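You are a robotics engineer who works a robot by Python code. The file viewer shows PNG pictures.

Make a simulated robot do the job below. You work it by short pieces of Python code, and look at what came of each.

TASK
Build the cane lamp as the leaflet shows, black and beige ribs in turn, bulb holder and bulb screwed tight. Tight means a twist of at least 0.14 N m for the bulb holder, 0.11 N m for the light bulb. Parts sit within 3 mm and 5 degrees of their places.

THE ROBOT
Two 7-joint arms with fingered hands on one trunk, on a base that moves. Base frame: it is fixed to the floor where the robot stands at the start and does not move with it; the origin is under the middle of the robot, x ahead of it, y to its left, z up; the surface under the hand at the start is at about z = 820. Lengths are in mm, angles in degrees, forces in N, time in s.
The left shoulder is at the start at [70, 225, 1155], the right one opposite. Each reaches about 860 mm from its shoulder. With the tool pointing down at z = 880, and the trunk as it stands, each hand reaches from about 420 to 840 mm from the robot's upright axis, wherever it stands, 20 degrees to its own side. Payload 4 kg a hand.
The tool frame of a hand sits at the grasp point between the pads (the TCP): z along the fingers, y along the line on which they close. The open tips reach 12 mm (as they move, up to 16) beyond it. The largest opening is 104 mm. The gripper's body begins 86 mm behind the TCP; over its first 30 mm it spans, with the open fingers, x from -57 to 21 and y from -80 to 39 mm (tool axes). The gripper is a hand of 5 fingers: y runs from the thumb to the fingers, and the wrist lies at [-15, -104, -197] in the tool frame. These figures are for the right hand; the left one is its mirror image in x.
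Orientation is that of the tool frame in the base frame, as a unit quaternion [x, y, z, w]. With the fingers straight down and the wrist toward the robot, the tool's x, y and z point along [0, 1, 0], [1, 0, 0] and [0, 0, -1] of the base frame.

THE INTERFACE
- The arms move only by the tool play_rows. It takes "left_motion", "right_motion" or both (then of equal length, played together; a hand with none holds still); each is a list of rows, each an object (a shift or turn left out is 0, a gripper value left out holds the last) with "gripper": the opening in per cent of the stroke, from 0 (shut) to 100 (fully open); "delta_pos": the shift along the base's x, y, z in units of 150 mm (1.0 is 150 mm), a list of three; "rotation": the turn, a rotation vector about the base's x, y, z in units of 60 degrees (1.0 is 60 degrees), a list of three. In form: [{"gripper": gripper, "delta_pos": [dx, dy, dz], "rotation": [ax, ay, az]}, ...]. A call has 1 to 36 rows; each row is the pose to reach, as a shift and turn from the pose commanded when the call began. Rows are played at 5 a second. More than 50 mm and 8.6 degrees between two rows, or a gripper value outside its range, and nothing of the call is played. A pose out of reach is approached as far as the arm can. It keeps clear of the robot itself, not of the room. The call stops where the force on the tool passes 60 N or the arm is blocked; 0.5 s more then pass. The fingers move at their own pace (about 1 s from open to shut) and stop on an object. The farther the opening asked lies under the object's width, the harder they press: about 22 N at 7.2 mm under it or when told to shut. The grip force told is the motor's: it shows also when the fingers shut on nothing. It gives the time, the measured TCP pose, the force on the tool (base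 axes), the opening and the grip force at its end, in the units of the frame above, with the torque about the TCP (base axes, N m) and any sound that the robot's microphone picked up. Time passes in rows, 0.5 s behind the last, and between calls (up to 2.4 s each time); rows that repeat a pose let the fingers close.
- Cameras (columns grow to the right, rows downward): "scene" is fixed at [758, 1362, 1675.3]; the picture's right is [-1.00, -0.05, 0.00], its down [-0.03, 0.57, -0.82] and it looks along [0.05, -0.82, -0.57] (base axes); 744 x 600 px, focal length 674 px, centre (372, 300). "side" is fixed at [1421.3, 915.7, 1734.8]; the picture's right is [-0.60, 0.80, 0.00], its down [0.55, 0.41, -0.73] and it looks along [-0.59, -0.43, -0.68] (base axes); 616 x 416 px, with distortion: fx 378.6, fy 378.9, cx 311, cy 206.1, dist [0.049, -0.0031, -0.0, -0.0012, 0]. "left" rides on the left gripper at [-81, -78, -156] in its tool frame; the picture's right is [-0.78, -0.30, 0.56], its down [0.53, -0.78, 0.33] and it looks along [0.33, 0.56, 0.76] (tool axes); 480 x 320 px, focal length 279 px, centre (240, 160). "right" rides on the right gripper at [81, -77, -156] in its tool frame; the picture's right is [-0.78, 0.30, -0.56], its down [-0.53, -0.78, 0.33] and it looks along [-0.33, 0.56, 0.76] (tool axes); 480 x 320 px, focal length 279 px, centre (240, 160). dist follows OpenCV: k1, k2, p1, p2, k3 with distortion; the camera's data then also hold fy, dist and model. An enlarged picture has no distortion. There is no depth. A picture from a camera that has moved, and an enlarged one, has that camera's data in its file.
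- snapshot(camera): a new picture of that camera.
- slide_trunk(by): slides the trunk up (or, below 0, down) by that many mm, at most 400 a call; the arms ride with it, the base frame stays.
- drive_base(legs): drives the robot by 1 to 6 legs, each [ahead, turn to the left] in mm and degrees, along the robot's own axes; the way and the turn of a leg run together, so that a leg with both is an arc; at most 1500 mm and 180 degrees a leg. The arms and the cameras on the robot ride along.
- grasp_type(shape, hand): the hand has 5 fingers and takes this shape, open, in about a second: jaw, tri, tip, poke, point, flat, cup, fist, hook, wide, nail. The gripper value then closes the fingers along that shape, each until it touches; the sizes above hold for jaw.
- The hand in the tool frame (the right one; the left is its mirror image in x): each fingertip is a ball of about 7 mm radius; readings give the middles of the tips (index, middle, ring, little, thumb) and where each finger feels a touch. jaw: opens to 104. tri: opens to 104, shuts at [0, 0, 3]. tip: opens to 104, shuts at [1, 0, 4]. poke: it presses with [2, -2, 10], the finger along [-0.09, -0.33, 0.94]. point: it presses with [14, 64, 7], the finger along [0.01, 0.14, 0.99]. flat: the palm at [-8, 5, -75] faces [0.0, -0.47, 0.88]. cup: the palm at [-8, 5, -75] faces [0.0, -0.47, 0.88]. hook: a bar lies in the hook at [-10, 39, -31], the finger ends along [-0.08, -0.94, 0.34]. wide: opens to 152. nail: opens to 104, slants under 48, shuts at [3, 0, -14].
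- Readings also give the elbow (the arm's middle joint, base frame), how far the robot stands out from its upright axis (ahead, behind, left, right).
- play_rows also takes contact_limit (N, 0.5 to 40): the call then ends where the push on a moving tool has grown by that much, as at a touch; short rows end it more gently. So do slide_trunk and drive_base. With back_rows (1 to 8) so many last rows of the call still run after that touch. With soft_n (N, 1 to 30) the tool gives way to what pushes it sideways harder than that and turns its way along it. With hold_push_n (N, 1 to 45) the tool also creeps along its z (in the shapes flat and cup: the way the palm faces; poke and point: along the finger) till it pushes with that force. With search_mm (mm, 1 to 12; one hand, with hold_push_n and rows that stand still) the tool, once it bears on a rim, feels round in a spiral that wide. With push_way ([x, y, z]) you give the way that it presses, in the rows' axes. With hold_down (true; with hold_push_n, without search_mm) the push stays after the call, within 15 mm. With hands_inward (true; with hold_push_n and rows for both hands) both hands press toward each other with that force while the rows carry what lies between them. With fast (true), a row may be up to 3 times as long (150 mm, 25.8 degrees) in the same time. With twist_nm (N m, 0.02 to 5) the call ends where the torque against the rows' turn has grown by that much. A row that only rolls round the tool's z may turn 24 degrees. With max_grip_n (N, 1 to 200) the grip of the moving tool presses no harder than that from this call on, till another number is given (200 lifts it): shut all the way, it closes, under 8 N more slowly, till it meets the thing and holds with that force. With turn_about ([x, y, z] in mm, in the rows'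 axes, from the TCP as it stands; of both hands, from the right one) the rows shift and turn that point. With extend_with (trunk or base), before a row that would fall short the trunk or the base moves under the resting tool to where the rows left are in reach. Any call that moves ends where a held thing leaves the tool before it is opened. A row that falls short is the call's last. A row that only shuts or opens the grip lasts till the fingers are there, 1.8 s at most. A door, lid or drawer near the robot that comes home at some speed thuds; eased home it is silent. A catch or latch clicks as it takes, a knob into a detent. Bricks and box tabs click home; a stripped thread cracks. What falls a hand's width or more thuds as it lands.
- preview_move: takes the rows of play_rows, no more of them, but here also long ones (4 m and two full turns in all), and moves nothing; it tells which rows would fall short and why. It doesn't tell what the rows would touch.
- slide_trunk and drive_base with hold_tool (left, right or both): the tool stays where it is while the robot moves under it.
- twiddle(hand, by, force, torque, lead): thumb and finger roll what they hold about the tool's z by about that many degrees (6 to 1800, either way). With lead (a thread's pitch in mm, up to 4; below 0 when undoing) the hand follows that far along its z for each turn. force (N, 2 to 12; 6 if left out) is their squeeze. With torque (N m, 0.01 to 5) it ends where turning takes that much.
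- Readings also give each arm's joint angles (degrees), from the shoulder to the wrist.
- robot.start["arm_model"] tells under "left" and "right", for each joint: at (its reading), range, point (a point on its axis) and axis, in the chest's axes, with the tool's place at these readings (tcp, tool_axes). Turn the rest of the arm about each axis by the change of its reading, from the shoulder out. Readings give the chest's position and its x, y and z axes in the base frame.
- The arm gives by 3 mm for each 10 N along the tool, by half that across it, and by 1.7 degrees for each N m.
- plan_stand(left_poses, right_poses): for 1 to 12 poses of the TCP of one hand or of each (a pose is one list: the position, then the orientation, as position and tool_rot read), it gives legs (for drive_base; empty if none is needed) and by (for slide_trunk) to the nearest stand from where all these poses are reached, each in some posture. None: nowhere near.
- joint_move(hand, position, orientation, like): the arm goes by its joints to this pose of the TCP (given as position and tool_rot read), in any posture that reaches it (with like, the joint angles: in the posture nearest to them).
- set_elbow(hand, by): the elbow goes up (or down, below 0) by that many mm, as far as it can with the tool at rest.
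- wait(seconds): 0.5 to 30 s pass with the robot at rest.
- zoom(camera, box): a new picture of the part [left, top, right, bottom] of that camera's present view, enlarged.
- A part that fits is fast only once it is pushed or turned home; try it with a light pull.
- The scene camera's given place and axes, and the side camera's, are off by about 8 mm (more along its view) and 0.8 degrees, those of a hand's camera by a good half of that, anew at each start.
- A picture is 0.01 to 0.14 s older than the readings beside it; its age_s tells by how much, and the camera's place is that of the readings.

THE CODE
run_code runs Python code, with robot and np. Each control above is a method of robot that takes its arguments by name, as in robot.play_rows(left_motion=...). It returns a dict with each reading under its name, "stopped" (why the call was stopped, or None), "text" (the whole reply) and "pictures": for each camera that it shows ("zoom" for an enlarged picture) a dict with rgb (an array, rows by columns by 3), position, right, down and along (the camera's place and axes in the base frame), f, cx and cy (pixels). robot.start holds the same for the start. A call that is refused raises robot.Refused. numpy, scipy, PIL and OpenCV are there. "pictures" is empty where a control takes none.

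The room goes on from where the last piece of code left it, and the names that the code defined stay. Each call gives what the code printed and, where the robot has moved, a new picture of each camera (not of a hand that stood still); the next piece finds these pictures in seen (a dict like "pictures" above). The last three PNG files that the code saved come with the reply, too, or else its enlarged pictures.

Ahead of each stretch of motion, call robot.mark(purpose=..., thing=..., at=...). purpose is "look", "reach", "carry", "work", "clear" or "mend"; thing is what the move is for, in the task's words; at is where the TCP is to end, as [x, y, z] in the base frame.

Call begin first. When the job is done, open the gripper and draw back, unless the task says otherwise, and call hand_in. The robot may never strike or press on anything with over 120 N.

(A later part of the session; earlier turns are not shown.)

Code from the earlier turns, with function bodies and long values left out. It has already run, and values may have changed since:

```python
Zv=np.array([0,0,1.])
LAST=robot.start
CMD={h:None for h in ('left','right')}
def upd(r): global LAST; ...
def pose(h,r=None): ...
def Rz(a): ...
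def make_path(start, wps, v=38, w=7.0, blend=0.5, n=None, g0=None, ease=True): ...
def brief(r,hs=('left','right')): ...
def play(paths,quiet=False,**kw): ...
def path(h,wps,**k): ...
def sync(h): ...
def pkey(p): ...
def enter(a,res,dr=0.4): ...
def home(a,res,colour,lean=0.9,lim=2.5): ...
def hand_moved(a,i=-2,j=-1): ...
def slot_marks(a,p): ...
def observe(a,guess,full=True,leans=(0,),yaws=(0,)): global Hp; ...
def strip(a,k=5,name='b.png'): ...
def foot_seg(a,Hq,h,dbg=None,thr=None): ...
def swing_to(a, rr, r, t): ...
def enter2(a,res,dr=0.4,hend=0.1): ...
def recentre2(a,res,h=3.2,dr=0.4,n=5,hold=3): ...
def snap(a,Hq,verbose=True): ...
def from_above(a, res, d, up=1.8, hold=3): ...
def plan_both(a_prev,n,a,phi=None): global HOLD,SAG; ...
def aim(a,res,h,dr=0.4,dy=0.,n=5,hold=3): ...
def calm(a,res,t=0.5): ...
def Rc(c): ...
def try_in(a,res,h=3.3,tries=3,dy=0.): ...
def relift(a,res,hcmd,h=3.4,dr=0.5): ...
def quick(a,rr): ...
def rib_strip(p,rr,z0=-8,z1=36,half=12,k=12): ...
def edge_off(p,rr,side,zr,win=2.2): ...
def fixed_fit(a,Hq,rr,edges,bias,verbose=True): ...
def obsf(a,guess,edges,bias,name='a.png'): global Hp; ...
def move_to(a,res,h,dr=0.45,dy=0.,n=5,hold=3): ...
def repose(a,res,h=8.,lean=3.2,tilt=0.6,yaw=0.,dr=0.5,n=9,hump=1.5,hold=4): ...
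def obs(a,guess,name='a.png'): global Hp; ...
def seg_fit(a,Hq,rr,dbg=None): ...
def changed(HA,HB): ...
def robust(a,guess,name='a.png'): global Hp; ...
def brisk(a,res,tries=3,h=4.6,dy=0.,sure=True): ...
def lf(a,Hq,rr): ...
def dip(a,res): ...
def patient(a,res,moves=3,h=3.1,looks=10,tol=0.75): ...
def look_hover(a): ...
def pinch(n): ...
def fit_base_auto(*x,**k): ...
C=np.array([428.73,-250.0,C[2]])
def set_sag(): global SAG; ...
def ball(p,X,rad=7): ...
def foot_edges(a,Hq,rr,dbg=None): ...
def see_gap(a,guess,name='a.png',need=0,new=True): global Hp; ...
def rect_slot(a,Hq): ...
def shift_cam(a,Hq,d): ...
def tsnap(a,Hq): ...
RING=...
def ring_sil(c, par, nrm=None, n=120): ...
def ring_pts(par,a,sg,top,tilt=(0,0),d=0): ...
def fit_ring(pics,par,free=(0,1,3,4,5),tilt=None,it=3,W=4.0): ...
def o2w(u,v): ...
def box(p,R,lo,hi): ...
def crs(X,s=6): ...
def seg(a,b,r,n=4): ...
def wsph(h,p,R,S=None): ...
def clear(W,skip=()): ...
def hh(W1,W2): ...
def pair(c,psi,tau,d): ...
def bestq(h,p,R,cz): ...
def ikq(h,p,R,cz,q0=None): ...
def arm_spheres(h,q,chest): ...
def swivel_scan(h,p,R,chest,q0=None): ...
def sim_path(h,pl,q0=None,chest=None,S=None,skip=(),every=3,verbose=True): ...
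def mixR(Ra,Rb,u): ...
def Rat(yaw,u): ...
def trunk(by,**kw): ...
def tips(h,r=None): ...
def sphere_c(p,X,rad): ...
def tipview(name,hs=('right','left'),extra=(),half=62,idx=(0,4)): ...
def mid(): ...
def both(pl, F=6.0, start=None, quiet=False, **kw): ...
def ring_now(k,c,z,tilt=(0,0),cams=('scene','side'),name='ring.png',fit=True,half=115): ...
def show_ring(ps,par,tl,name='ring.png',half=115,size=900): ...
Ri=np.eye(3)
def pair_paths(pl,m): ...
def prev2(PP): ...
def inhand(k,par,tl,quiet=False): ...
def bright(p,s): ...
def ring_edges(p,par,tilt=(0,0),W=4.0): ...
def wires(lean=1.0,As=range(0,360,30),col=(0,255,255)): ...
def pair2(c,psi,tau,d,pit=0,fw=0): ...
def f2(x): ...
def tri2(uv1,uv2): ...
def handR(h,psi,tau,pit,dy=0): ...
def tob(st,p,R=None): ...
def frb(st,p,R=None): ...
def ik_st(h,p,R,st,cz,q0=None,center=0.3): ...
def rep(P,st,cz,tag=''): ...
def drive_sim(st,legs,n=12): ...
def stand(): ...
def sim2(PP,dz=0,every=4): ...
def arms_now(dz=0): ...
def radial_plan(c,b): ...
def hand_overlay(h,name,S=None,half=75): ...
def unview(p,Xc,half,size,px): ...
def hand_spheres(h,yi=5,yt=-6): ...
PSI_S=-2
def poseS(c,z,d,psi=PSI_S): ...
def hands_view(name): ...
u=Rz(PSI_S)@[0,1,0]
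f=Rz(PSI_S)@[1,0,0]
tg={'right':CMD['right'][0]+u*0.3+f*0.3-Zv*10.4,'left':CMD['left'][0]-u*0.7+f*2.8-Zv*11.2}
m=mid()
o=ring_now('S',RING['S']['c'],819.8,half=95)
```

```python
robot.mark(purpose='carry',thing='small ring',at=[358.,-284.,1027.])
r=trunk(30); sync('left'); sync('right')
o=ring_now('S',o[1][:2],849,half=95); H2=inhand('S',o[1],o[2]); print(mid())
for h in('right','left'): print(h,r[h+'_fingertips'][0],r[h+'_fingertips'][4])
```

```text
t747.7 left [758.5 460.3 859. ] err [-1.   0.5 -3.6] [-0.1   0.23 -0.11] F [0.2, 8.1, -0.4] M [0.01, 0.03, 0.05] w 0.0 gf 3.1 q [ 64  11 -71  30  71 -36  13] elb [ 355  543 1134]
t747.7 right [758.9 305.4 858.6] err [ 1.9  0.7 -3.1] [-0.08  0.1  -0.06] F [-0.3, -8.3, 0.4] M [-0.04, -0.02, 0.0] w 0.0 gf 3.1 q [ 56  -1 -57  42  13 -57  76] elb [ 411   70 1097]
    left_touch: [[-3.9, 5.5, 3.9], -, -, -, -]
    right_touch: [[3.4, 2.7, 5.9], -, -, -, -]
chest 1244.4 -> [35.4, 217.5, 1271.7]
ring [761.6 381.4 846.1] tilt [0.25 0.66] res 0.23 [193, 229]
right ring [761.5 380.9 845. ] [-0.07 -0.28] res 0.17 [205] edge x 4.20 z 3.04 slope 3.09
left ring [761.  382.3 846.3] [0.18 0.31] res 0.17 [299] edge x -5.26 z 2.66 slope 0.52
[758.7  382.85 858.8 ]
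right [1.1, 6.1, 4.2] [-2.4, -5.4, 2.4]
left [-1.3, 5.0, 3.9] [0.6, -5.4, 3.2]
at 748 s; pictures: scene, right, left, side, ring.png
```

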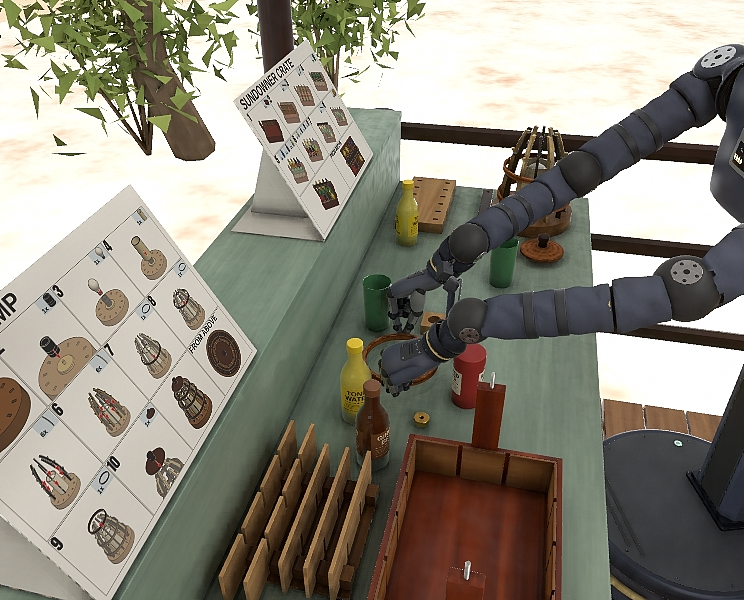

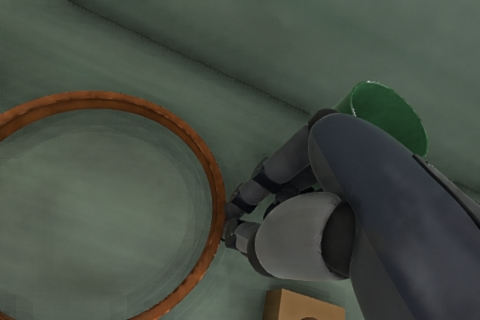

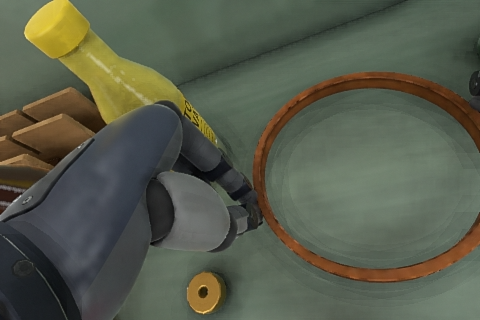

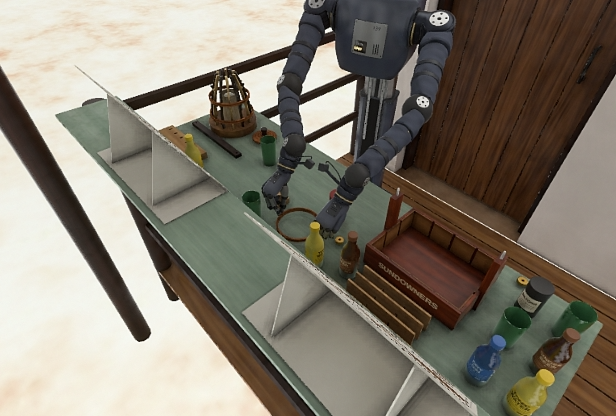

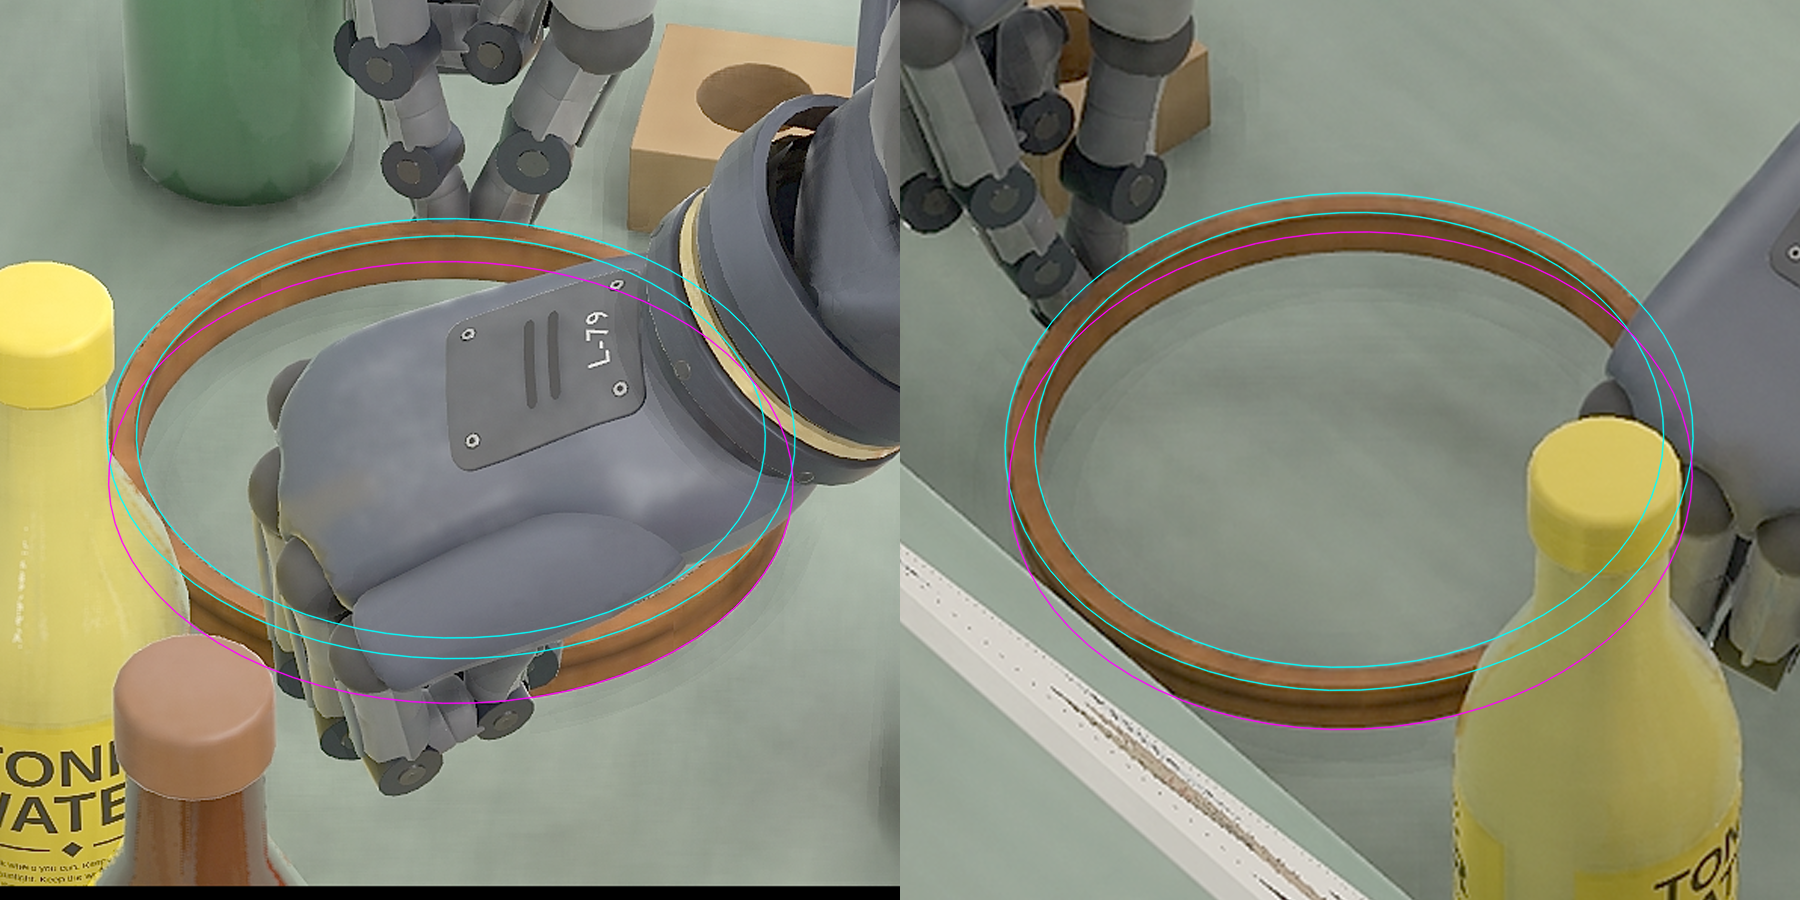

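```python
print(LAST['trunk travel left (down, up)'])
r=trunk(165); sync('left'); sync('right')
o=ring_now('S',o[1][:2],o[1][2]+166,tilt=o[2],half=95); H2=inhand('S',o[1],o[2]); print(mid())
b=np.array(r['robot x, y, heading']); print(b,stand())
dxy,turn=radial_plan(o[1],b); print(dxy,turn)
m=mid(); d=np.r_[dxy,1080-o[1][2]]
pl=make_path((m,Ri),[(m+d,Ri)],v=8); PP=pair_paths(pl,m); print(len(pl),prev2(PP)); sim2(PP)
```

```text
[-768.0, 172.0]
t750.4 left [ 758.8  459.8 1023.9] err [ 0.3 -0.5 -0.1] [ 0.08 -0.08  0.01] F [0.1, 7.2, 0.2] M [0.01, 0.04, 0.03] w 0.0 gf 2.8 q [ 64  12 -71  30  72 -36  13] elb [ 353  541 1303]
t750.4 right [ 757.2  304.  1024.2] err [-1.7 -1.4  0.6] [-0.02 -0.16 -0.02] F [-0.2, -7.1, -1.8] M [-0.04, -0.03, -0.02] w 0.0 gf 3.4 q [ 56  -1 -57  42  13 -57  76] elb [ 409   72 1259]
    left_touch: [[-4.1, 4.1, 4.1], -, -, -, -]
    right_touch: [[3.3, 3.0, 4.8], -, -, -, -]
chest 1271.7 -> [35.2, 217.6, 1436.2]
ring [ 760.4  381.4 1010.9] tilt [-0.15  0.9 ] res 0.24 [208, 258]
right ring [ 760.3  381.  1011.2] [-0.65  0.4 ] res 0.18 [206] edge x 4.55 z 2.30 slope 3.67
left ring [ 760.4  381.6 1011.3] [-0.1  0.6] res 0.19 [299] edge x -5.21 z 2.66 slope 0.94
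[ 758.    381.9  1024.05]
[ 32.2 218.6   8.9] (np.float64(35.2), np.float64(217.6), np.float64(9.113812032298565))
[-129.13  -28.88] -62.367805587568455
21 every row is in reach
right arm 188.2 lamp  hand 104.1 cup2  margin 23 err 0 [ 50  19 -65  94  16 -86  90] | after trunk: arm 188.2 lamp  hand 220.0 can  
left arm 148.8 post  hand  64.3 yb2_4 margin 30 err 0 [ 54  36 -65  90  44 -57  51] | after trunk: arm 238.8 post  hand 135.7 post 
hh 0.4
at 750 s; pictures: scene, right, left, side, ring.png
```

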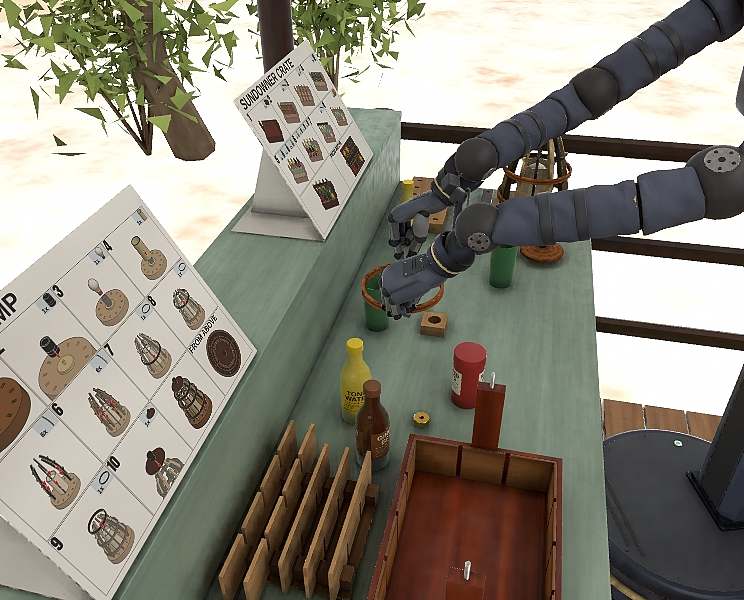

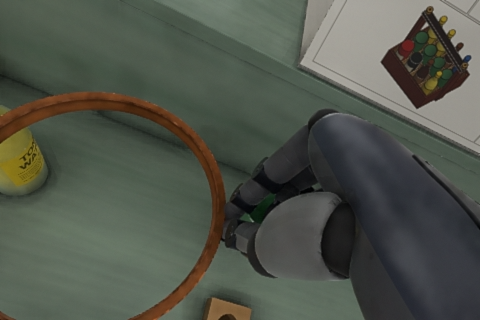

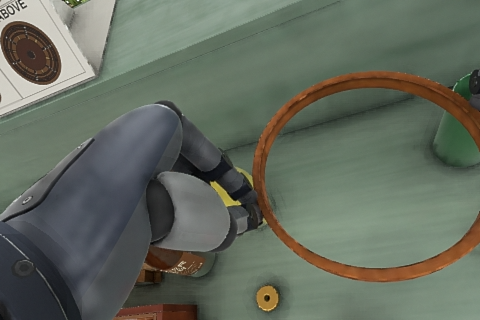

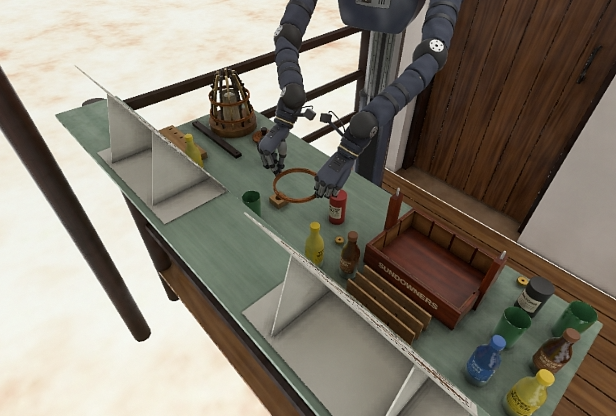

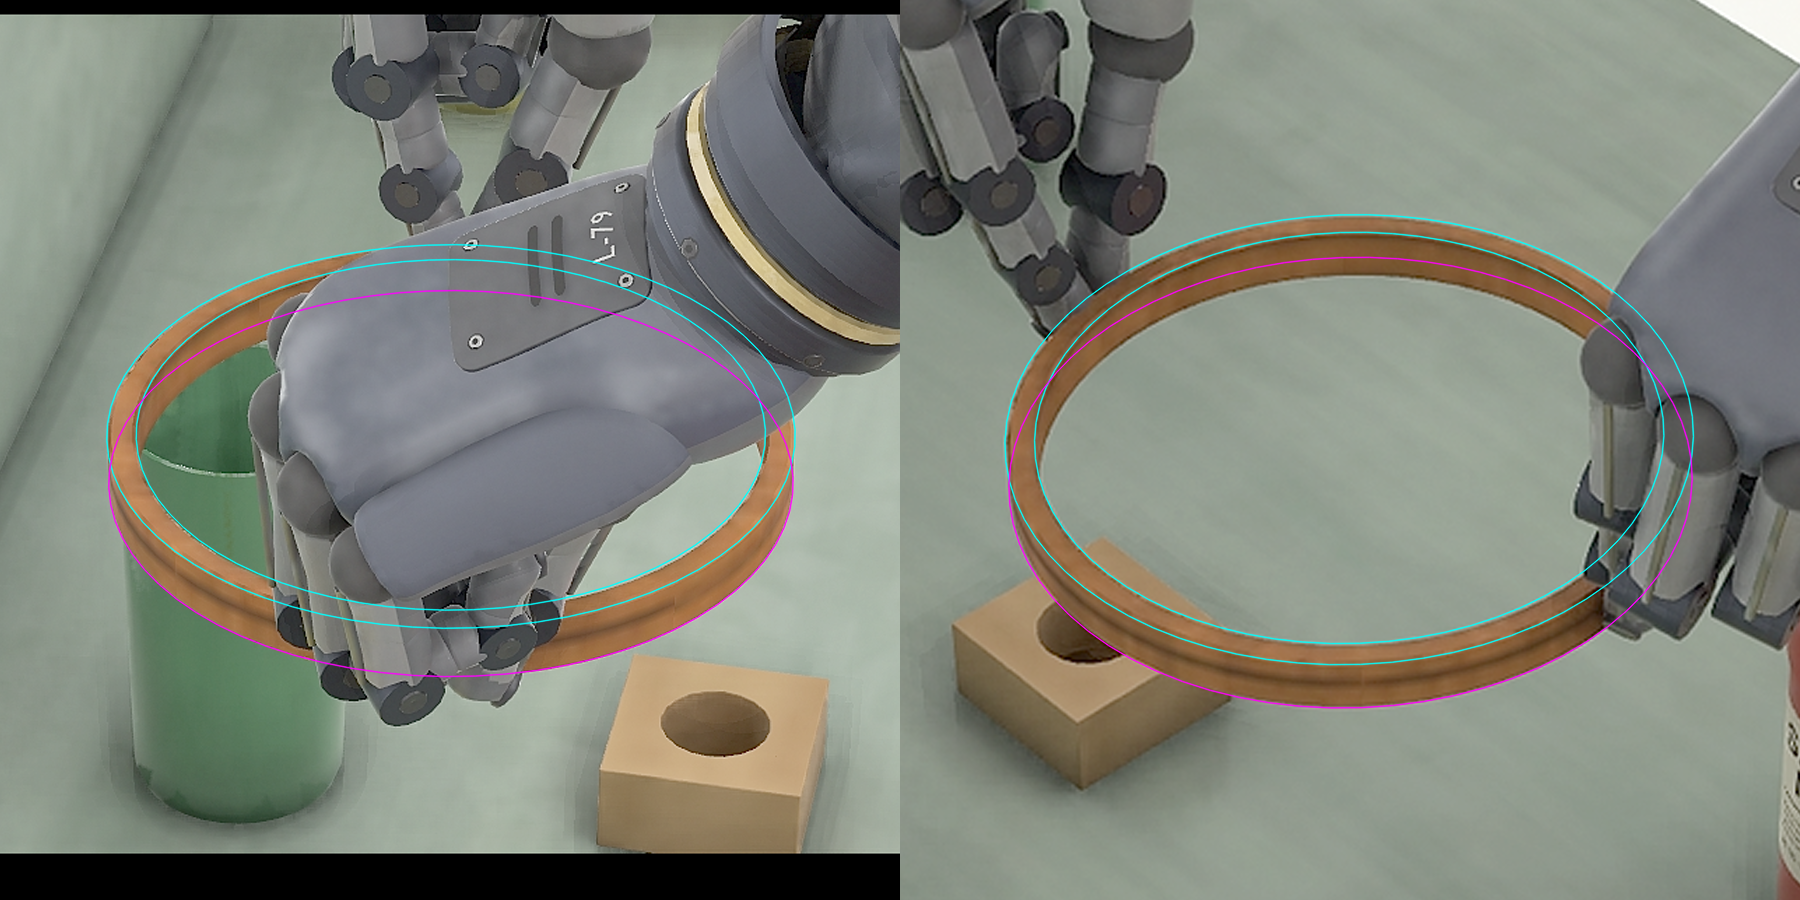

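```python
steps=np.array([1,2,3,4,4.5,5,5.5,6,6.5,7,7.5]+[8]*10+[7,5,3,1.5]); s_=np.cumsum(steps)/steps.sum(); print(np.linalg.norm(d),steps.sum(),len(s_))
r=both([(m+d*u_,Ri) for u_ in s_],7.5)
c_=o[1][:3]+d
o=ring_now('S',c_[:2],c_[2],tilt=o[2],half=95); H2=inhand('S',o[1],o[2])
b=np.array(r['robot x, y, heading']); dxy,turn=radial_plan(o[1],b); print(dxy,turn)
st=stand(); cz=LAST['chest position'][2]
for h in('right','left'):
    W=arm_spheres(h,LAST[h+'_joint angles'],(0,0,cz)); Wh=np.vstack([wsph(h,*pose(h)),[*tips(h)[0],10]]); Wh[:,:3]=[tob(st,w[:3]) for w in Wh]; W=np.vstack([W,Wh])
    print(h,min(clear(np.c_[frb((st[0],st[1],st[2]+t_),W[:,:3]),W[:,3]]) for t_ in np.linspace(0,turn,40)))
```

```text
149.27517735021792 148.5 25
t755.8 left [ 631.   430.5 1096.2] err [0. 0. 0.] [0. 0. 0.] F [0.4, 8.4, 0.3] M [0.03, -0.01, 0.05] w 0.0 gf 2.6 q [ 60  38 -73  90  46 -53  55] elb [ 274  668 1303]
t755.8 right [ 629.2  275.2 1094.4] err [0. 0. 0.] [0. 0. 0.] F [-0.3, -8.3, 0.7] M [-0.01, 0.01, -0.03] w 0.0 gf 3.1 q [ 44  15 -56  93  10 -88  83] elb [ 378  -27 1213]
    left_touch: [[-3.8, 4.9, 4.6], -, -, -, -]
    right_touch: [[3.2, 2.3, 5.4], -, -, -, -]
    left joints allow a turn about the tool's z of: [110.0, -130.0]
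    right joints allow a turn about the tool's z of: [120.0, -190.0]
mid [ 630.1  352.8 1095.3] half gap 77.7
right [1.1, 6.1, 4.2] [-2.4, -5.4, 2.4]
left [-1.3, 5.0, 3.9] [0.6, -5.4, 3.2]
ring [ 632.3  352.7 1081.4] tilt [0.04 1.69] res 0.21 [216, 272]
right ring [ 631.2  352.5 1082.1] [-0.31  0.68] res 0.17 [201] edge x 4.64 z 2.94 slope 4.18
left ring [ 632.5  352.9 1082.4] [0.24 1.14] res 0.18 [288] edge x -5.10 z 2.70 slope 1.69
[-1.07 -0.24] -62.36161053260801
right (np.float64(19.6), 'lamp')
left (np.float64(37.4), 'lamp')
at 756 s; pictures: scene, right, left, side, ring.png
```

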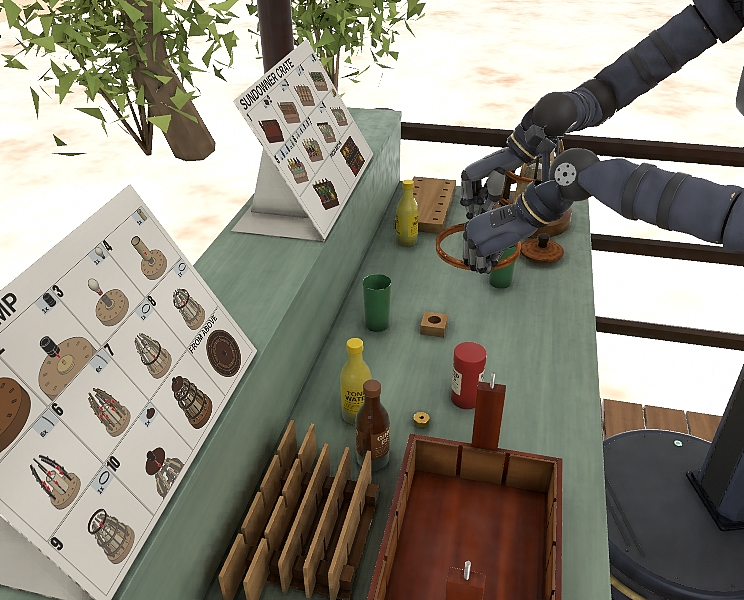

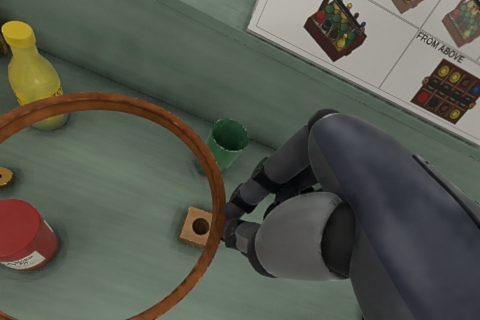

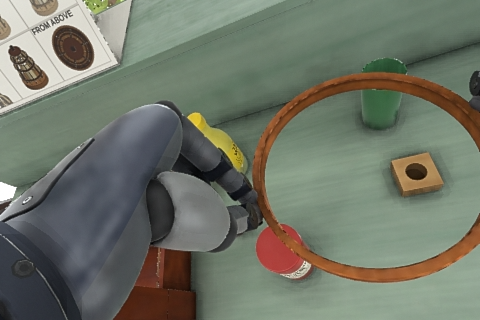

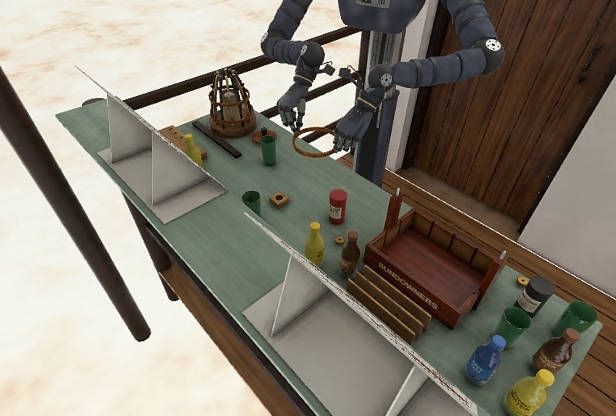

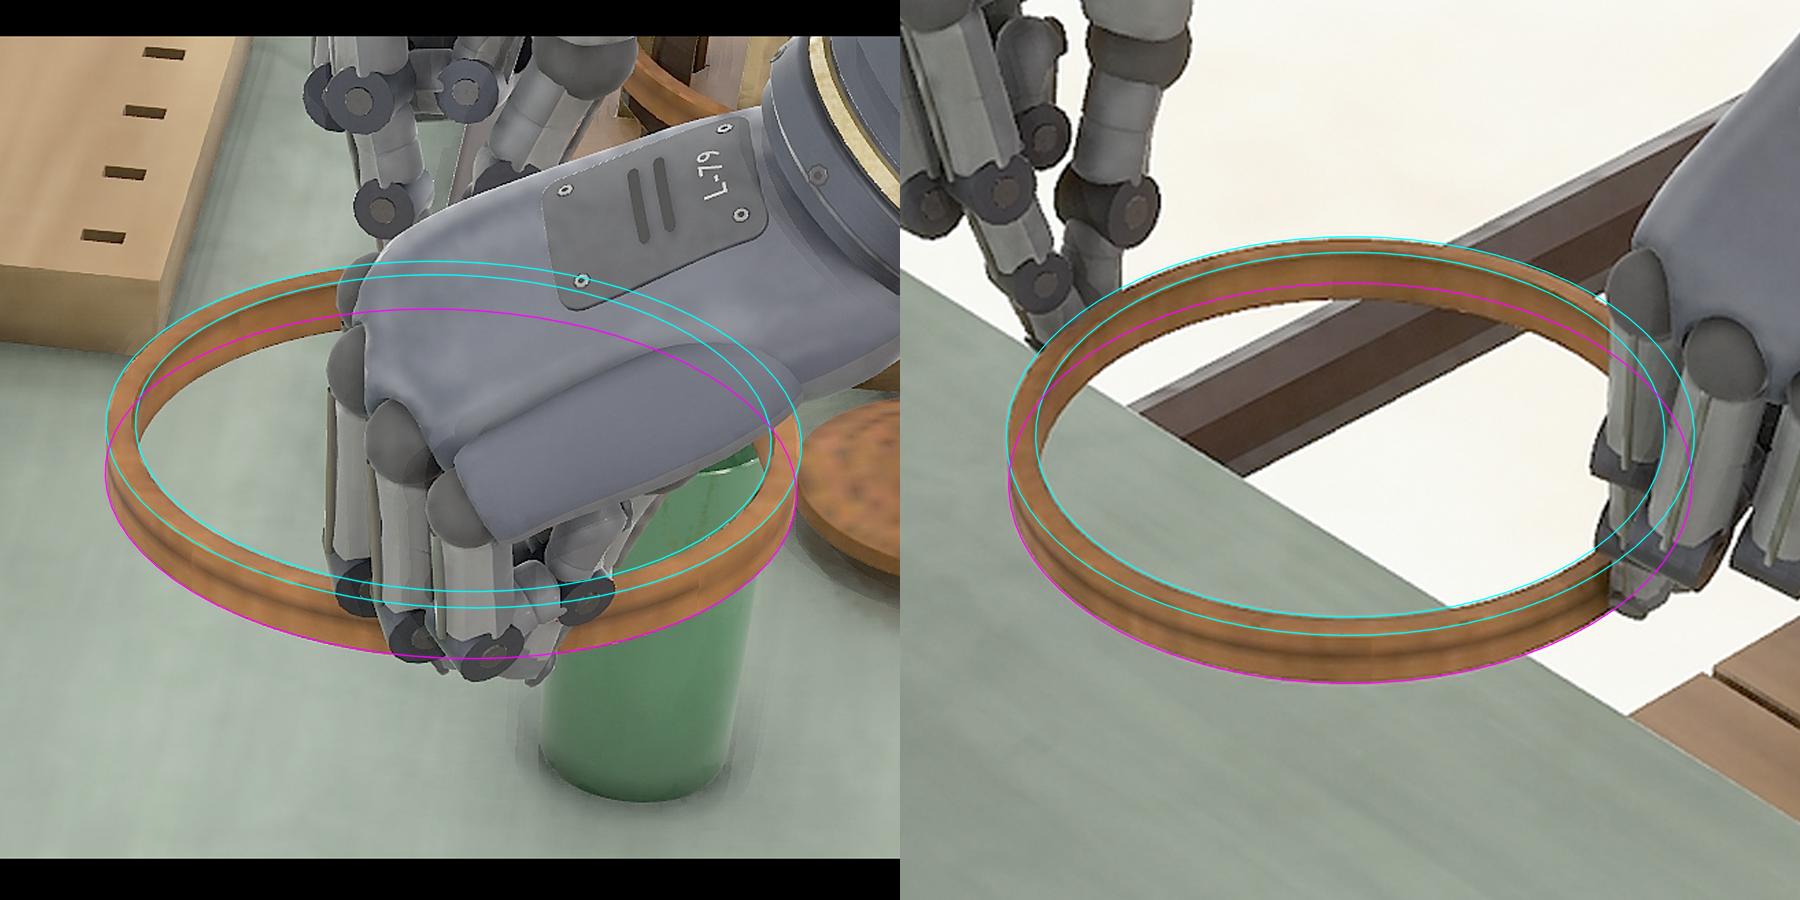

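```python
off0=o[1][:3]-mid(); tl0=(Rz(turn)@[*o[2],0])[:2]
r=upd(robot.drive_base(legs=[[0,float(turn)]],contact_limit=8)); sync('left'); sync('right'); brief(r)
print(r['robot x, y, heading'],mid())
c_=mid()+Rz(turn)@off0
o=ring_now('S',c_[:2],c_[2],tilt=tl0,half=95); print(o[1][:2]-C[:2])
```

```text
t764.8 left [ 504.1 -210.6 1093.9] err [0. 0. 0.] [0. 0. 0.] F [7.3, 3.2, 0.2] M [0.01, -0.04, 0.07] w 0.0 gf 2.6 q [ 60  38 -73  90  46 -53  55] elb [ 548  218 1306]
t764.8 right [ 364.8 -279.6 1095.4] err [0. 0. 0.] [0. 0. 0.] F [-6.9, -3.9, -0.8] M [-0.01, 0.05, -0.02] w 0.0 gf 3.3 q [ 44  15 -56  93  10 -88  83] elb [ -20 -202 1209]
    left_touch: [[-4.1, 4.7, 5.0], -, -, -, -]
    right_touch: [[2.4, 3.3, 4.9], -, -, -, -]
[31.8, 212.7, -52.7] [ 434.45 -245.1  1094.65]
ring [ 435.2 -248.8 1081.8] tilt [1.5  0.83] res 0.17 [175, 170]
[6.48 1.22]
at 765 s; pictures: scene, right, left, side, ring.png
```

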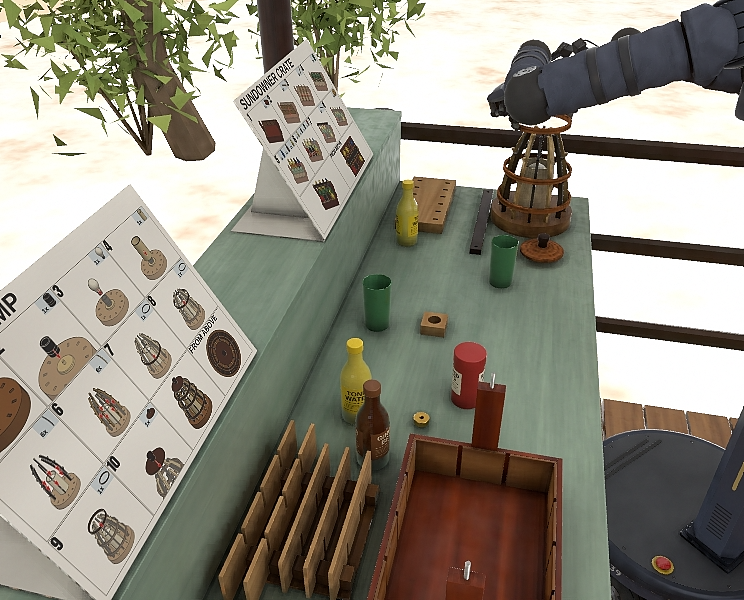

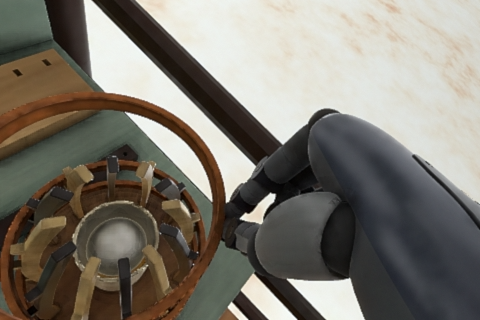

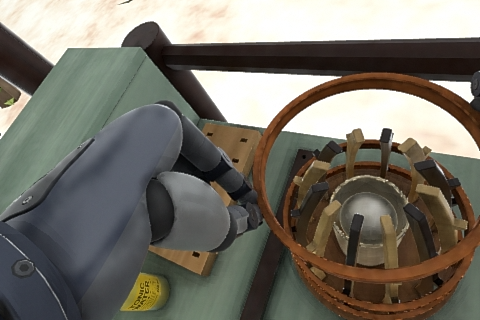

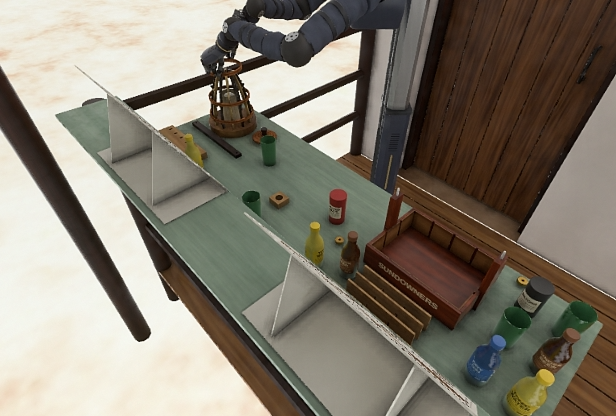

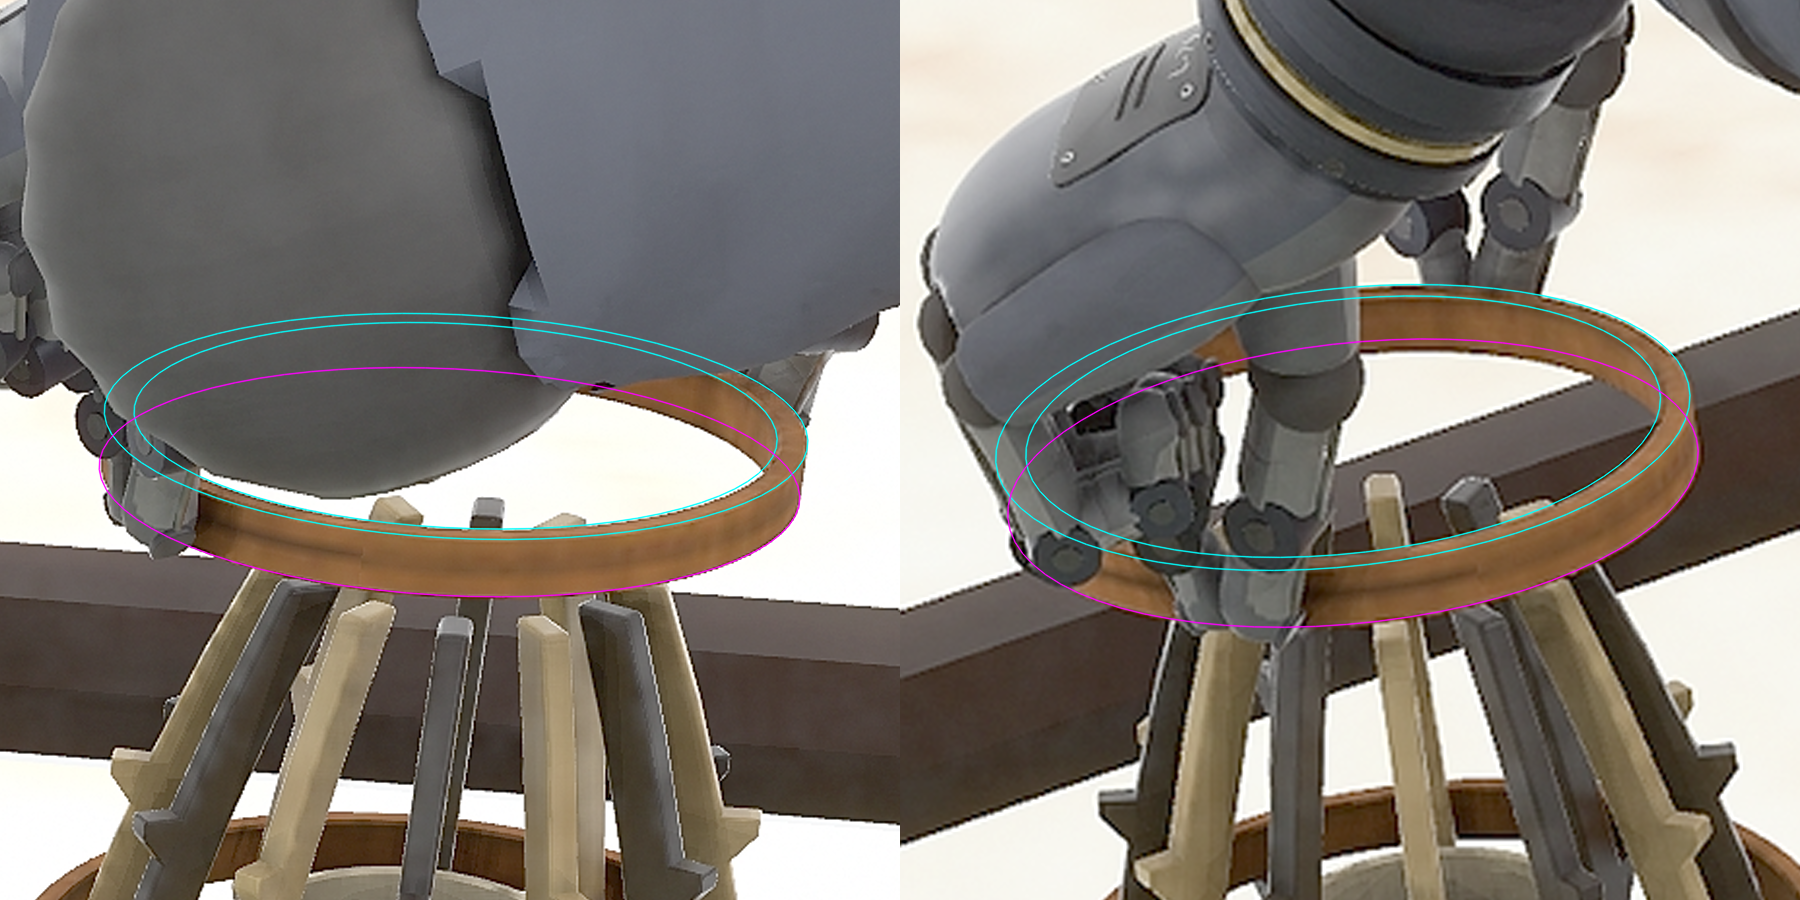

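```python
print(o[1],o[2],C, RING)
print(mid())
```

```text
[ 435.21 -248.78 1081.8    72.3    66.1    12.  ] [1.5  0.83] [ 428.73 -250.    853.32] {'L': {'c': array([469.8, 163. ]), 'ro': 94.2, 'ri': 88.0}, 'M': {'c': array([698.6,  50. ]), 'ro': 85.2, 'ri': 79.1}, 'S': {'c': array([759.5, 382.1]), 'ro': 72.3, 'ri': 66.1}}
[ 434.45 -245.1  1094.65]
at 765 s; pictures: none, as the robot has not moved
```

```python
m=mid(); d=np.r_[C[:2]-o[1][:2],1023-o[1][2]]; pl=make_path((m,Ri),[(m+d*[1,1,0.4],Ri),(m+d,Ri)],v=8)
PP=pair_paths(pl,m); print(len(pl),prev2(PP)); sim2(PP)
robot.mark(purpose='carry',thing='small ring',at=[float(x) for x in PP['right'][-1][0]])
r=both(pl,7.5)
o=ring_now('S',C[:2],1023,tilt=o[2],half=95)
```

```text
10 every row is in reach
right arm 160.4 lamp  hand  10.3 lamp  margin 27 err 0 [ 41  16 -60  89   7 -80  87] | after trunk: arm 160.4 lamp  hand  18.8 lamp 
left arm 165.0 lamp  hand  10.0 lamp  margin 55 err 0 [ 52  34 -69  84  40 -49  53] | after trunk: arm 165.0 lamp  hand  20.4 lamp 
hh -0.5
t767.2 left [ 498.6 -210.6 1036.2] err [0. 0. 0.] [0. 0. 0.] F [6.8, 2.7, 0.1] M [0.0, -0.02, 0.05] w 0.0 gf 3.9 q [ 54  35 -74  84  41 -47  56] elb [ 536  217 1278]
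t767.2 right [ 360.1 -281.  1035.5] err [0. 0. 0.] [0. 0. 0.] F [-6.3, -2.7, 0.2] M [-0.02, -0.01, -0.04] w 0.0 gf 3.1 q [ 39  15 -57  89   6 -80  85] elb [ -29 -187 1192]
    left_touch: [[-4.3, 4.3, 4.2], -, -, -, -]
    right_touch: [[3.5, 2.4, 4.5], -, -, -, -]
    left joints allow a turn about the tool's z of: [20.0, -120.0]
    right joints allow a turn about the tool's z of: [110.0, -70.0]
mid [ 429.4 -245.8 1035.8] half gap 77.7
right [1.1, 6.1, 4.2] [-2.4, -5.4, 2.4]
left [-1.3, 5.0, 3.9] [0.6, -5.4, 3.2]
ring [ 429.2 -250.2 1023.3] tilt [1.68 0.76] res 0.18 [128, 112]
at 767 s; pictures: scene, right, left, side, ring.png
```

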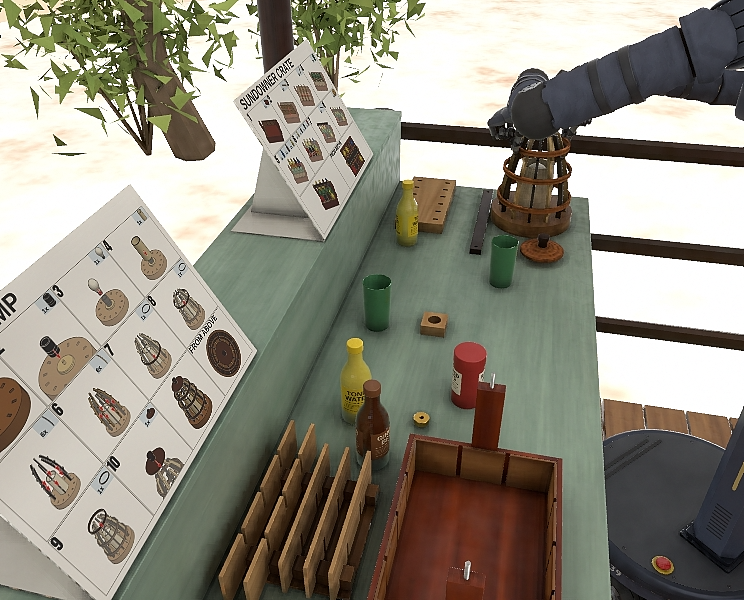

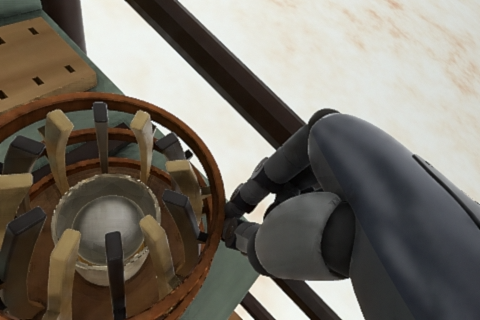

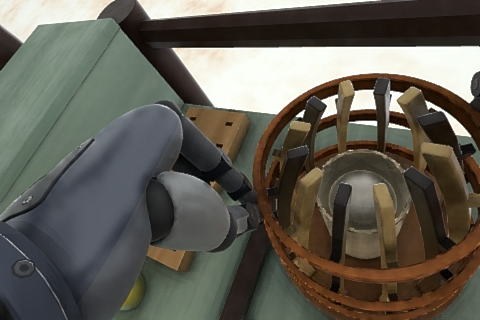

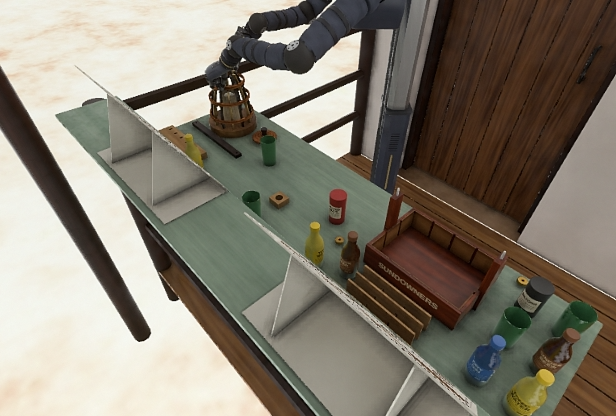

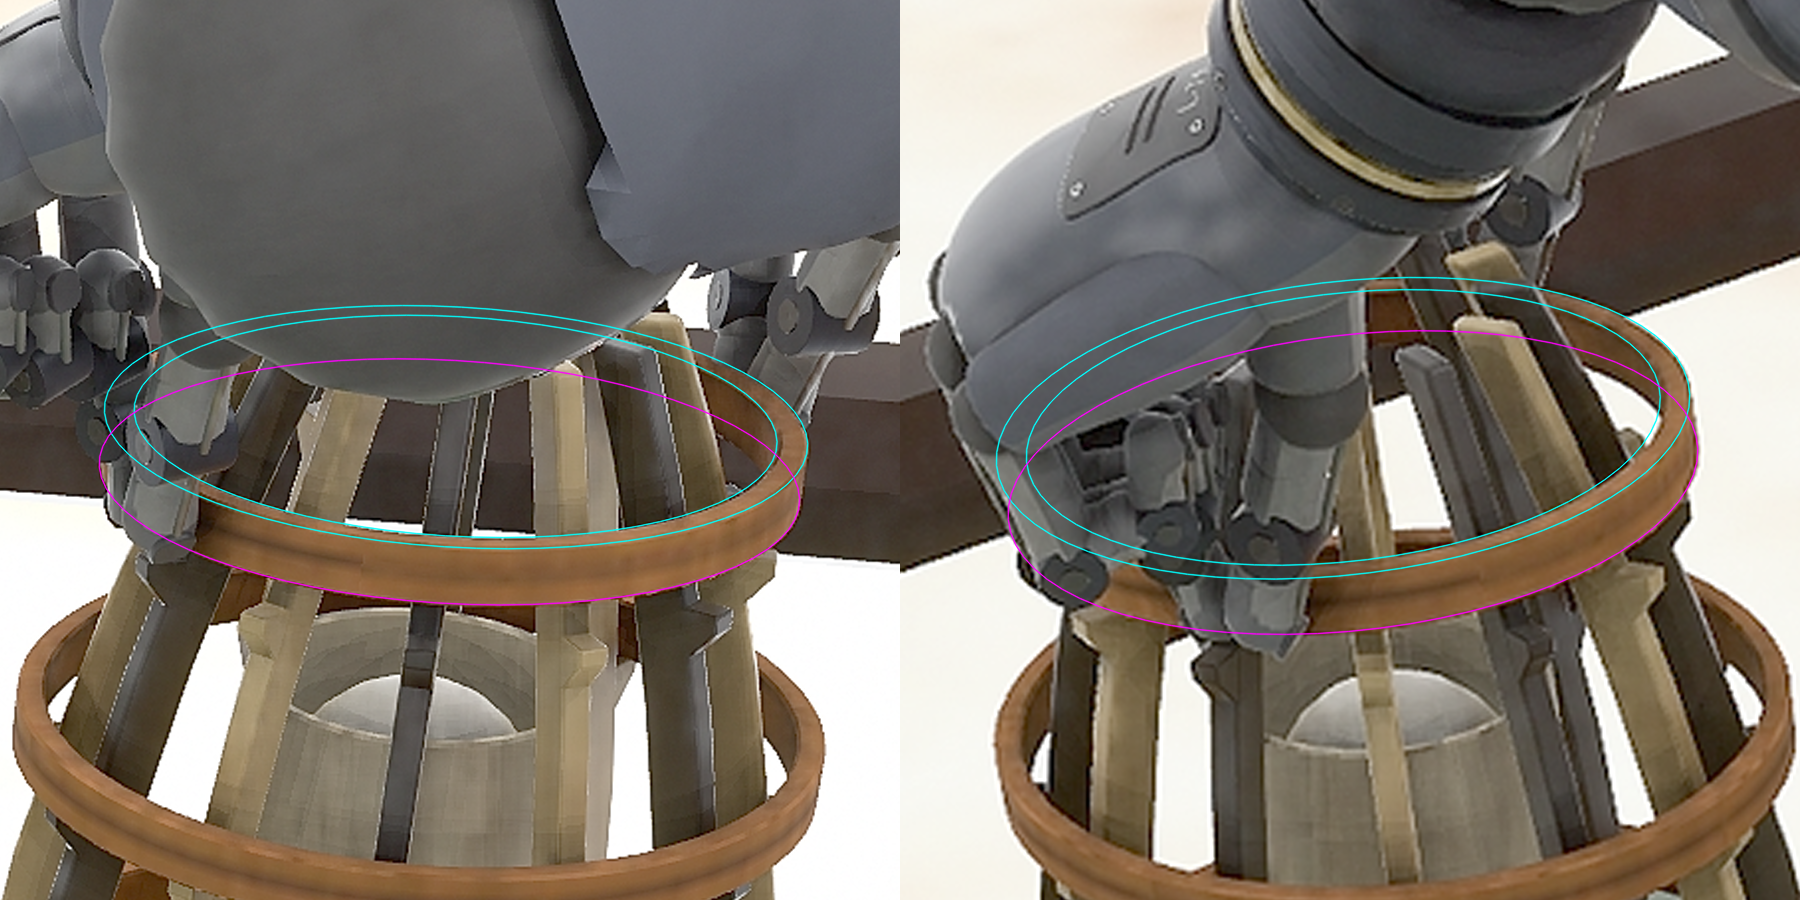

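```python
m=mid(); d=np.r_[C[:2]-o[1][:2],1013.3-o[1][2]]; print(d)
pl=[(m+d*u,Ri) for u in(0.3,0.6,0.85,1,1,1)]
PP=pair_paths(pl,m)
robot.mark(purpose='carry',thing='small ring',at=[float(x) for x in PP['right'][-1][0]])
r=both(pl,6.0)
o=ring_now('S',C[:2],1014,tilt=(0.7,0.3),half=95)
```

```text
[-0.49  0.15 -9.97]
t768.6 left [ 498.3 -210.2 1025.8] err [0. 0. 0.] [0. 0. 0.] F [5.7, 2.7, 1.1] M [-0.01, -0.03, 0.04] w 0.0 gf 3.4 q [ 54  34 -74  83  41 -46  55] elb [ 534  214 1274]
t768.6 right [ 359.2 -282.1 1027.2] err [0. 0. 0.] [0. 0. 0.] F [-4.8, -2.2, 0.2] M [-0.02, 0.06, -0.04] w 0.0 gf 2.9 q [ 38  15 -57  88   5 -79  85] elb [ -28 -185 1189]
    left_mean force: [5.68, 2.5, 0.78]
    left_touch: [[-3.7, 3.6, 4.7], -, -, -, -]
    right_mean force: [-5.92, -2.73, -0.09]
    right_touch: [[3.9, 2.6, 5.7], -, -, -, -]
    left joints allow a turn about the tool's z of: [20.0, -120.0]
    right joints allow a turn about the tool's z of: [110.0, -70.0]
mid [ 428.8 -246.2 1026.5] half gap 78.3
right [1.1, 6.1, 4.2] [-2.4, -5.4, 2.4]
left [-1.3, 5.0, 3.9] [0.6, -5.4, 3.2]
ring [ 429.3 -249.9 1013.7] tilt [-0.16 -0.06] res 0.19 [126, 117]
at 769 s; pictures: scene, right, left, side, ring.png
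```

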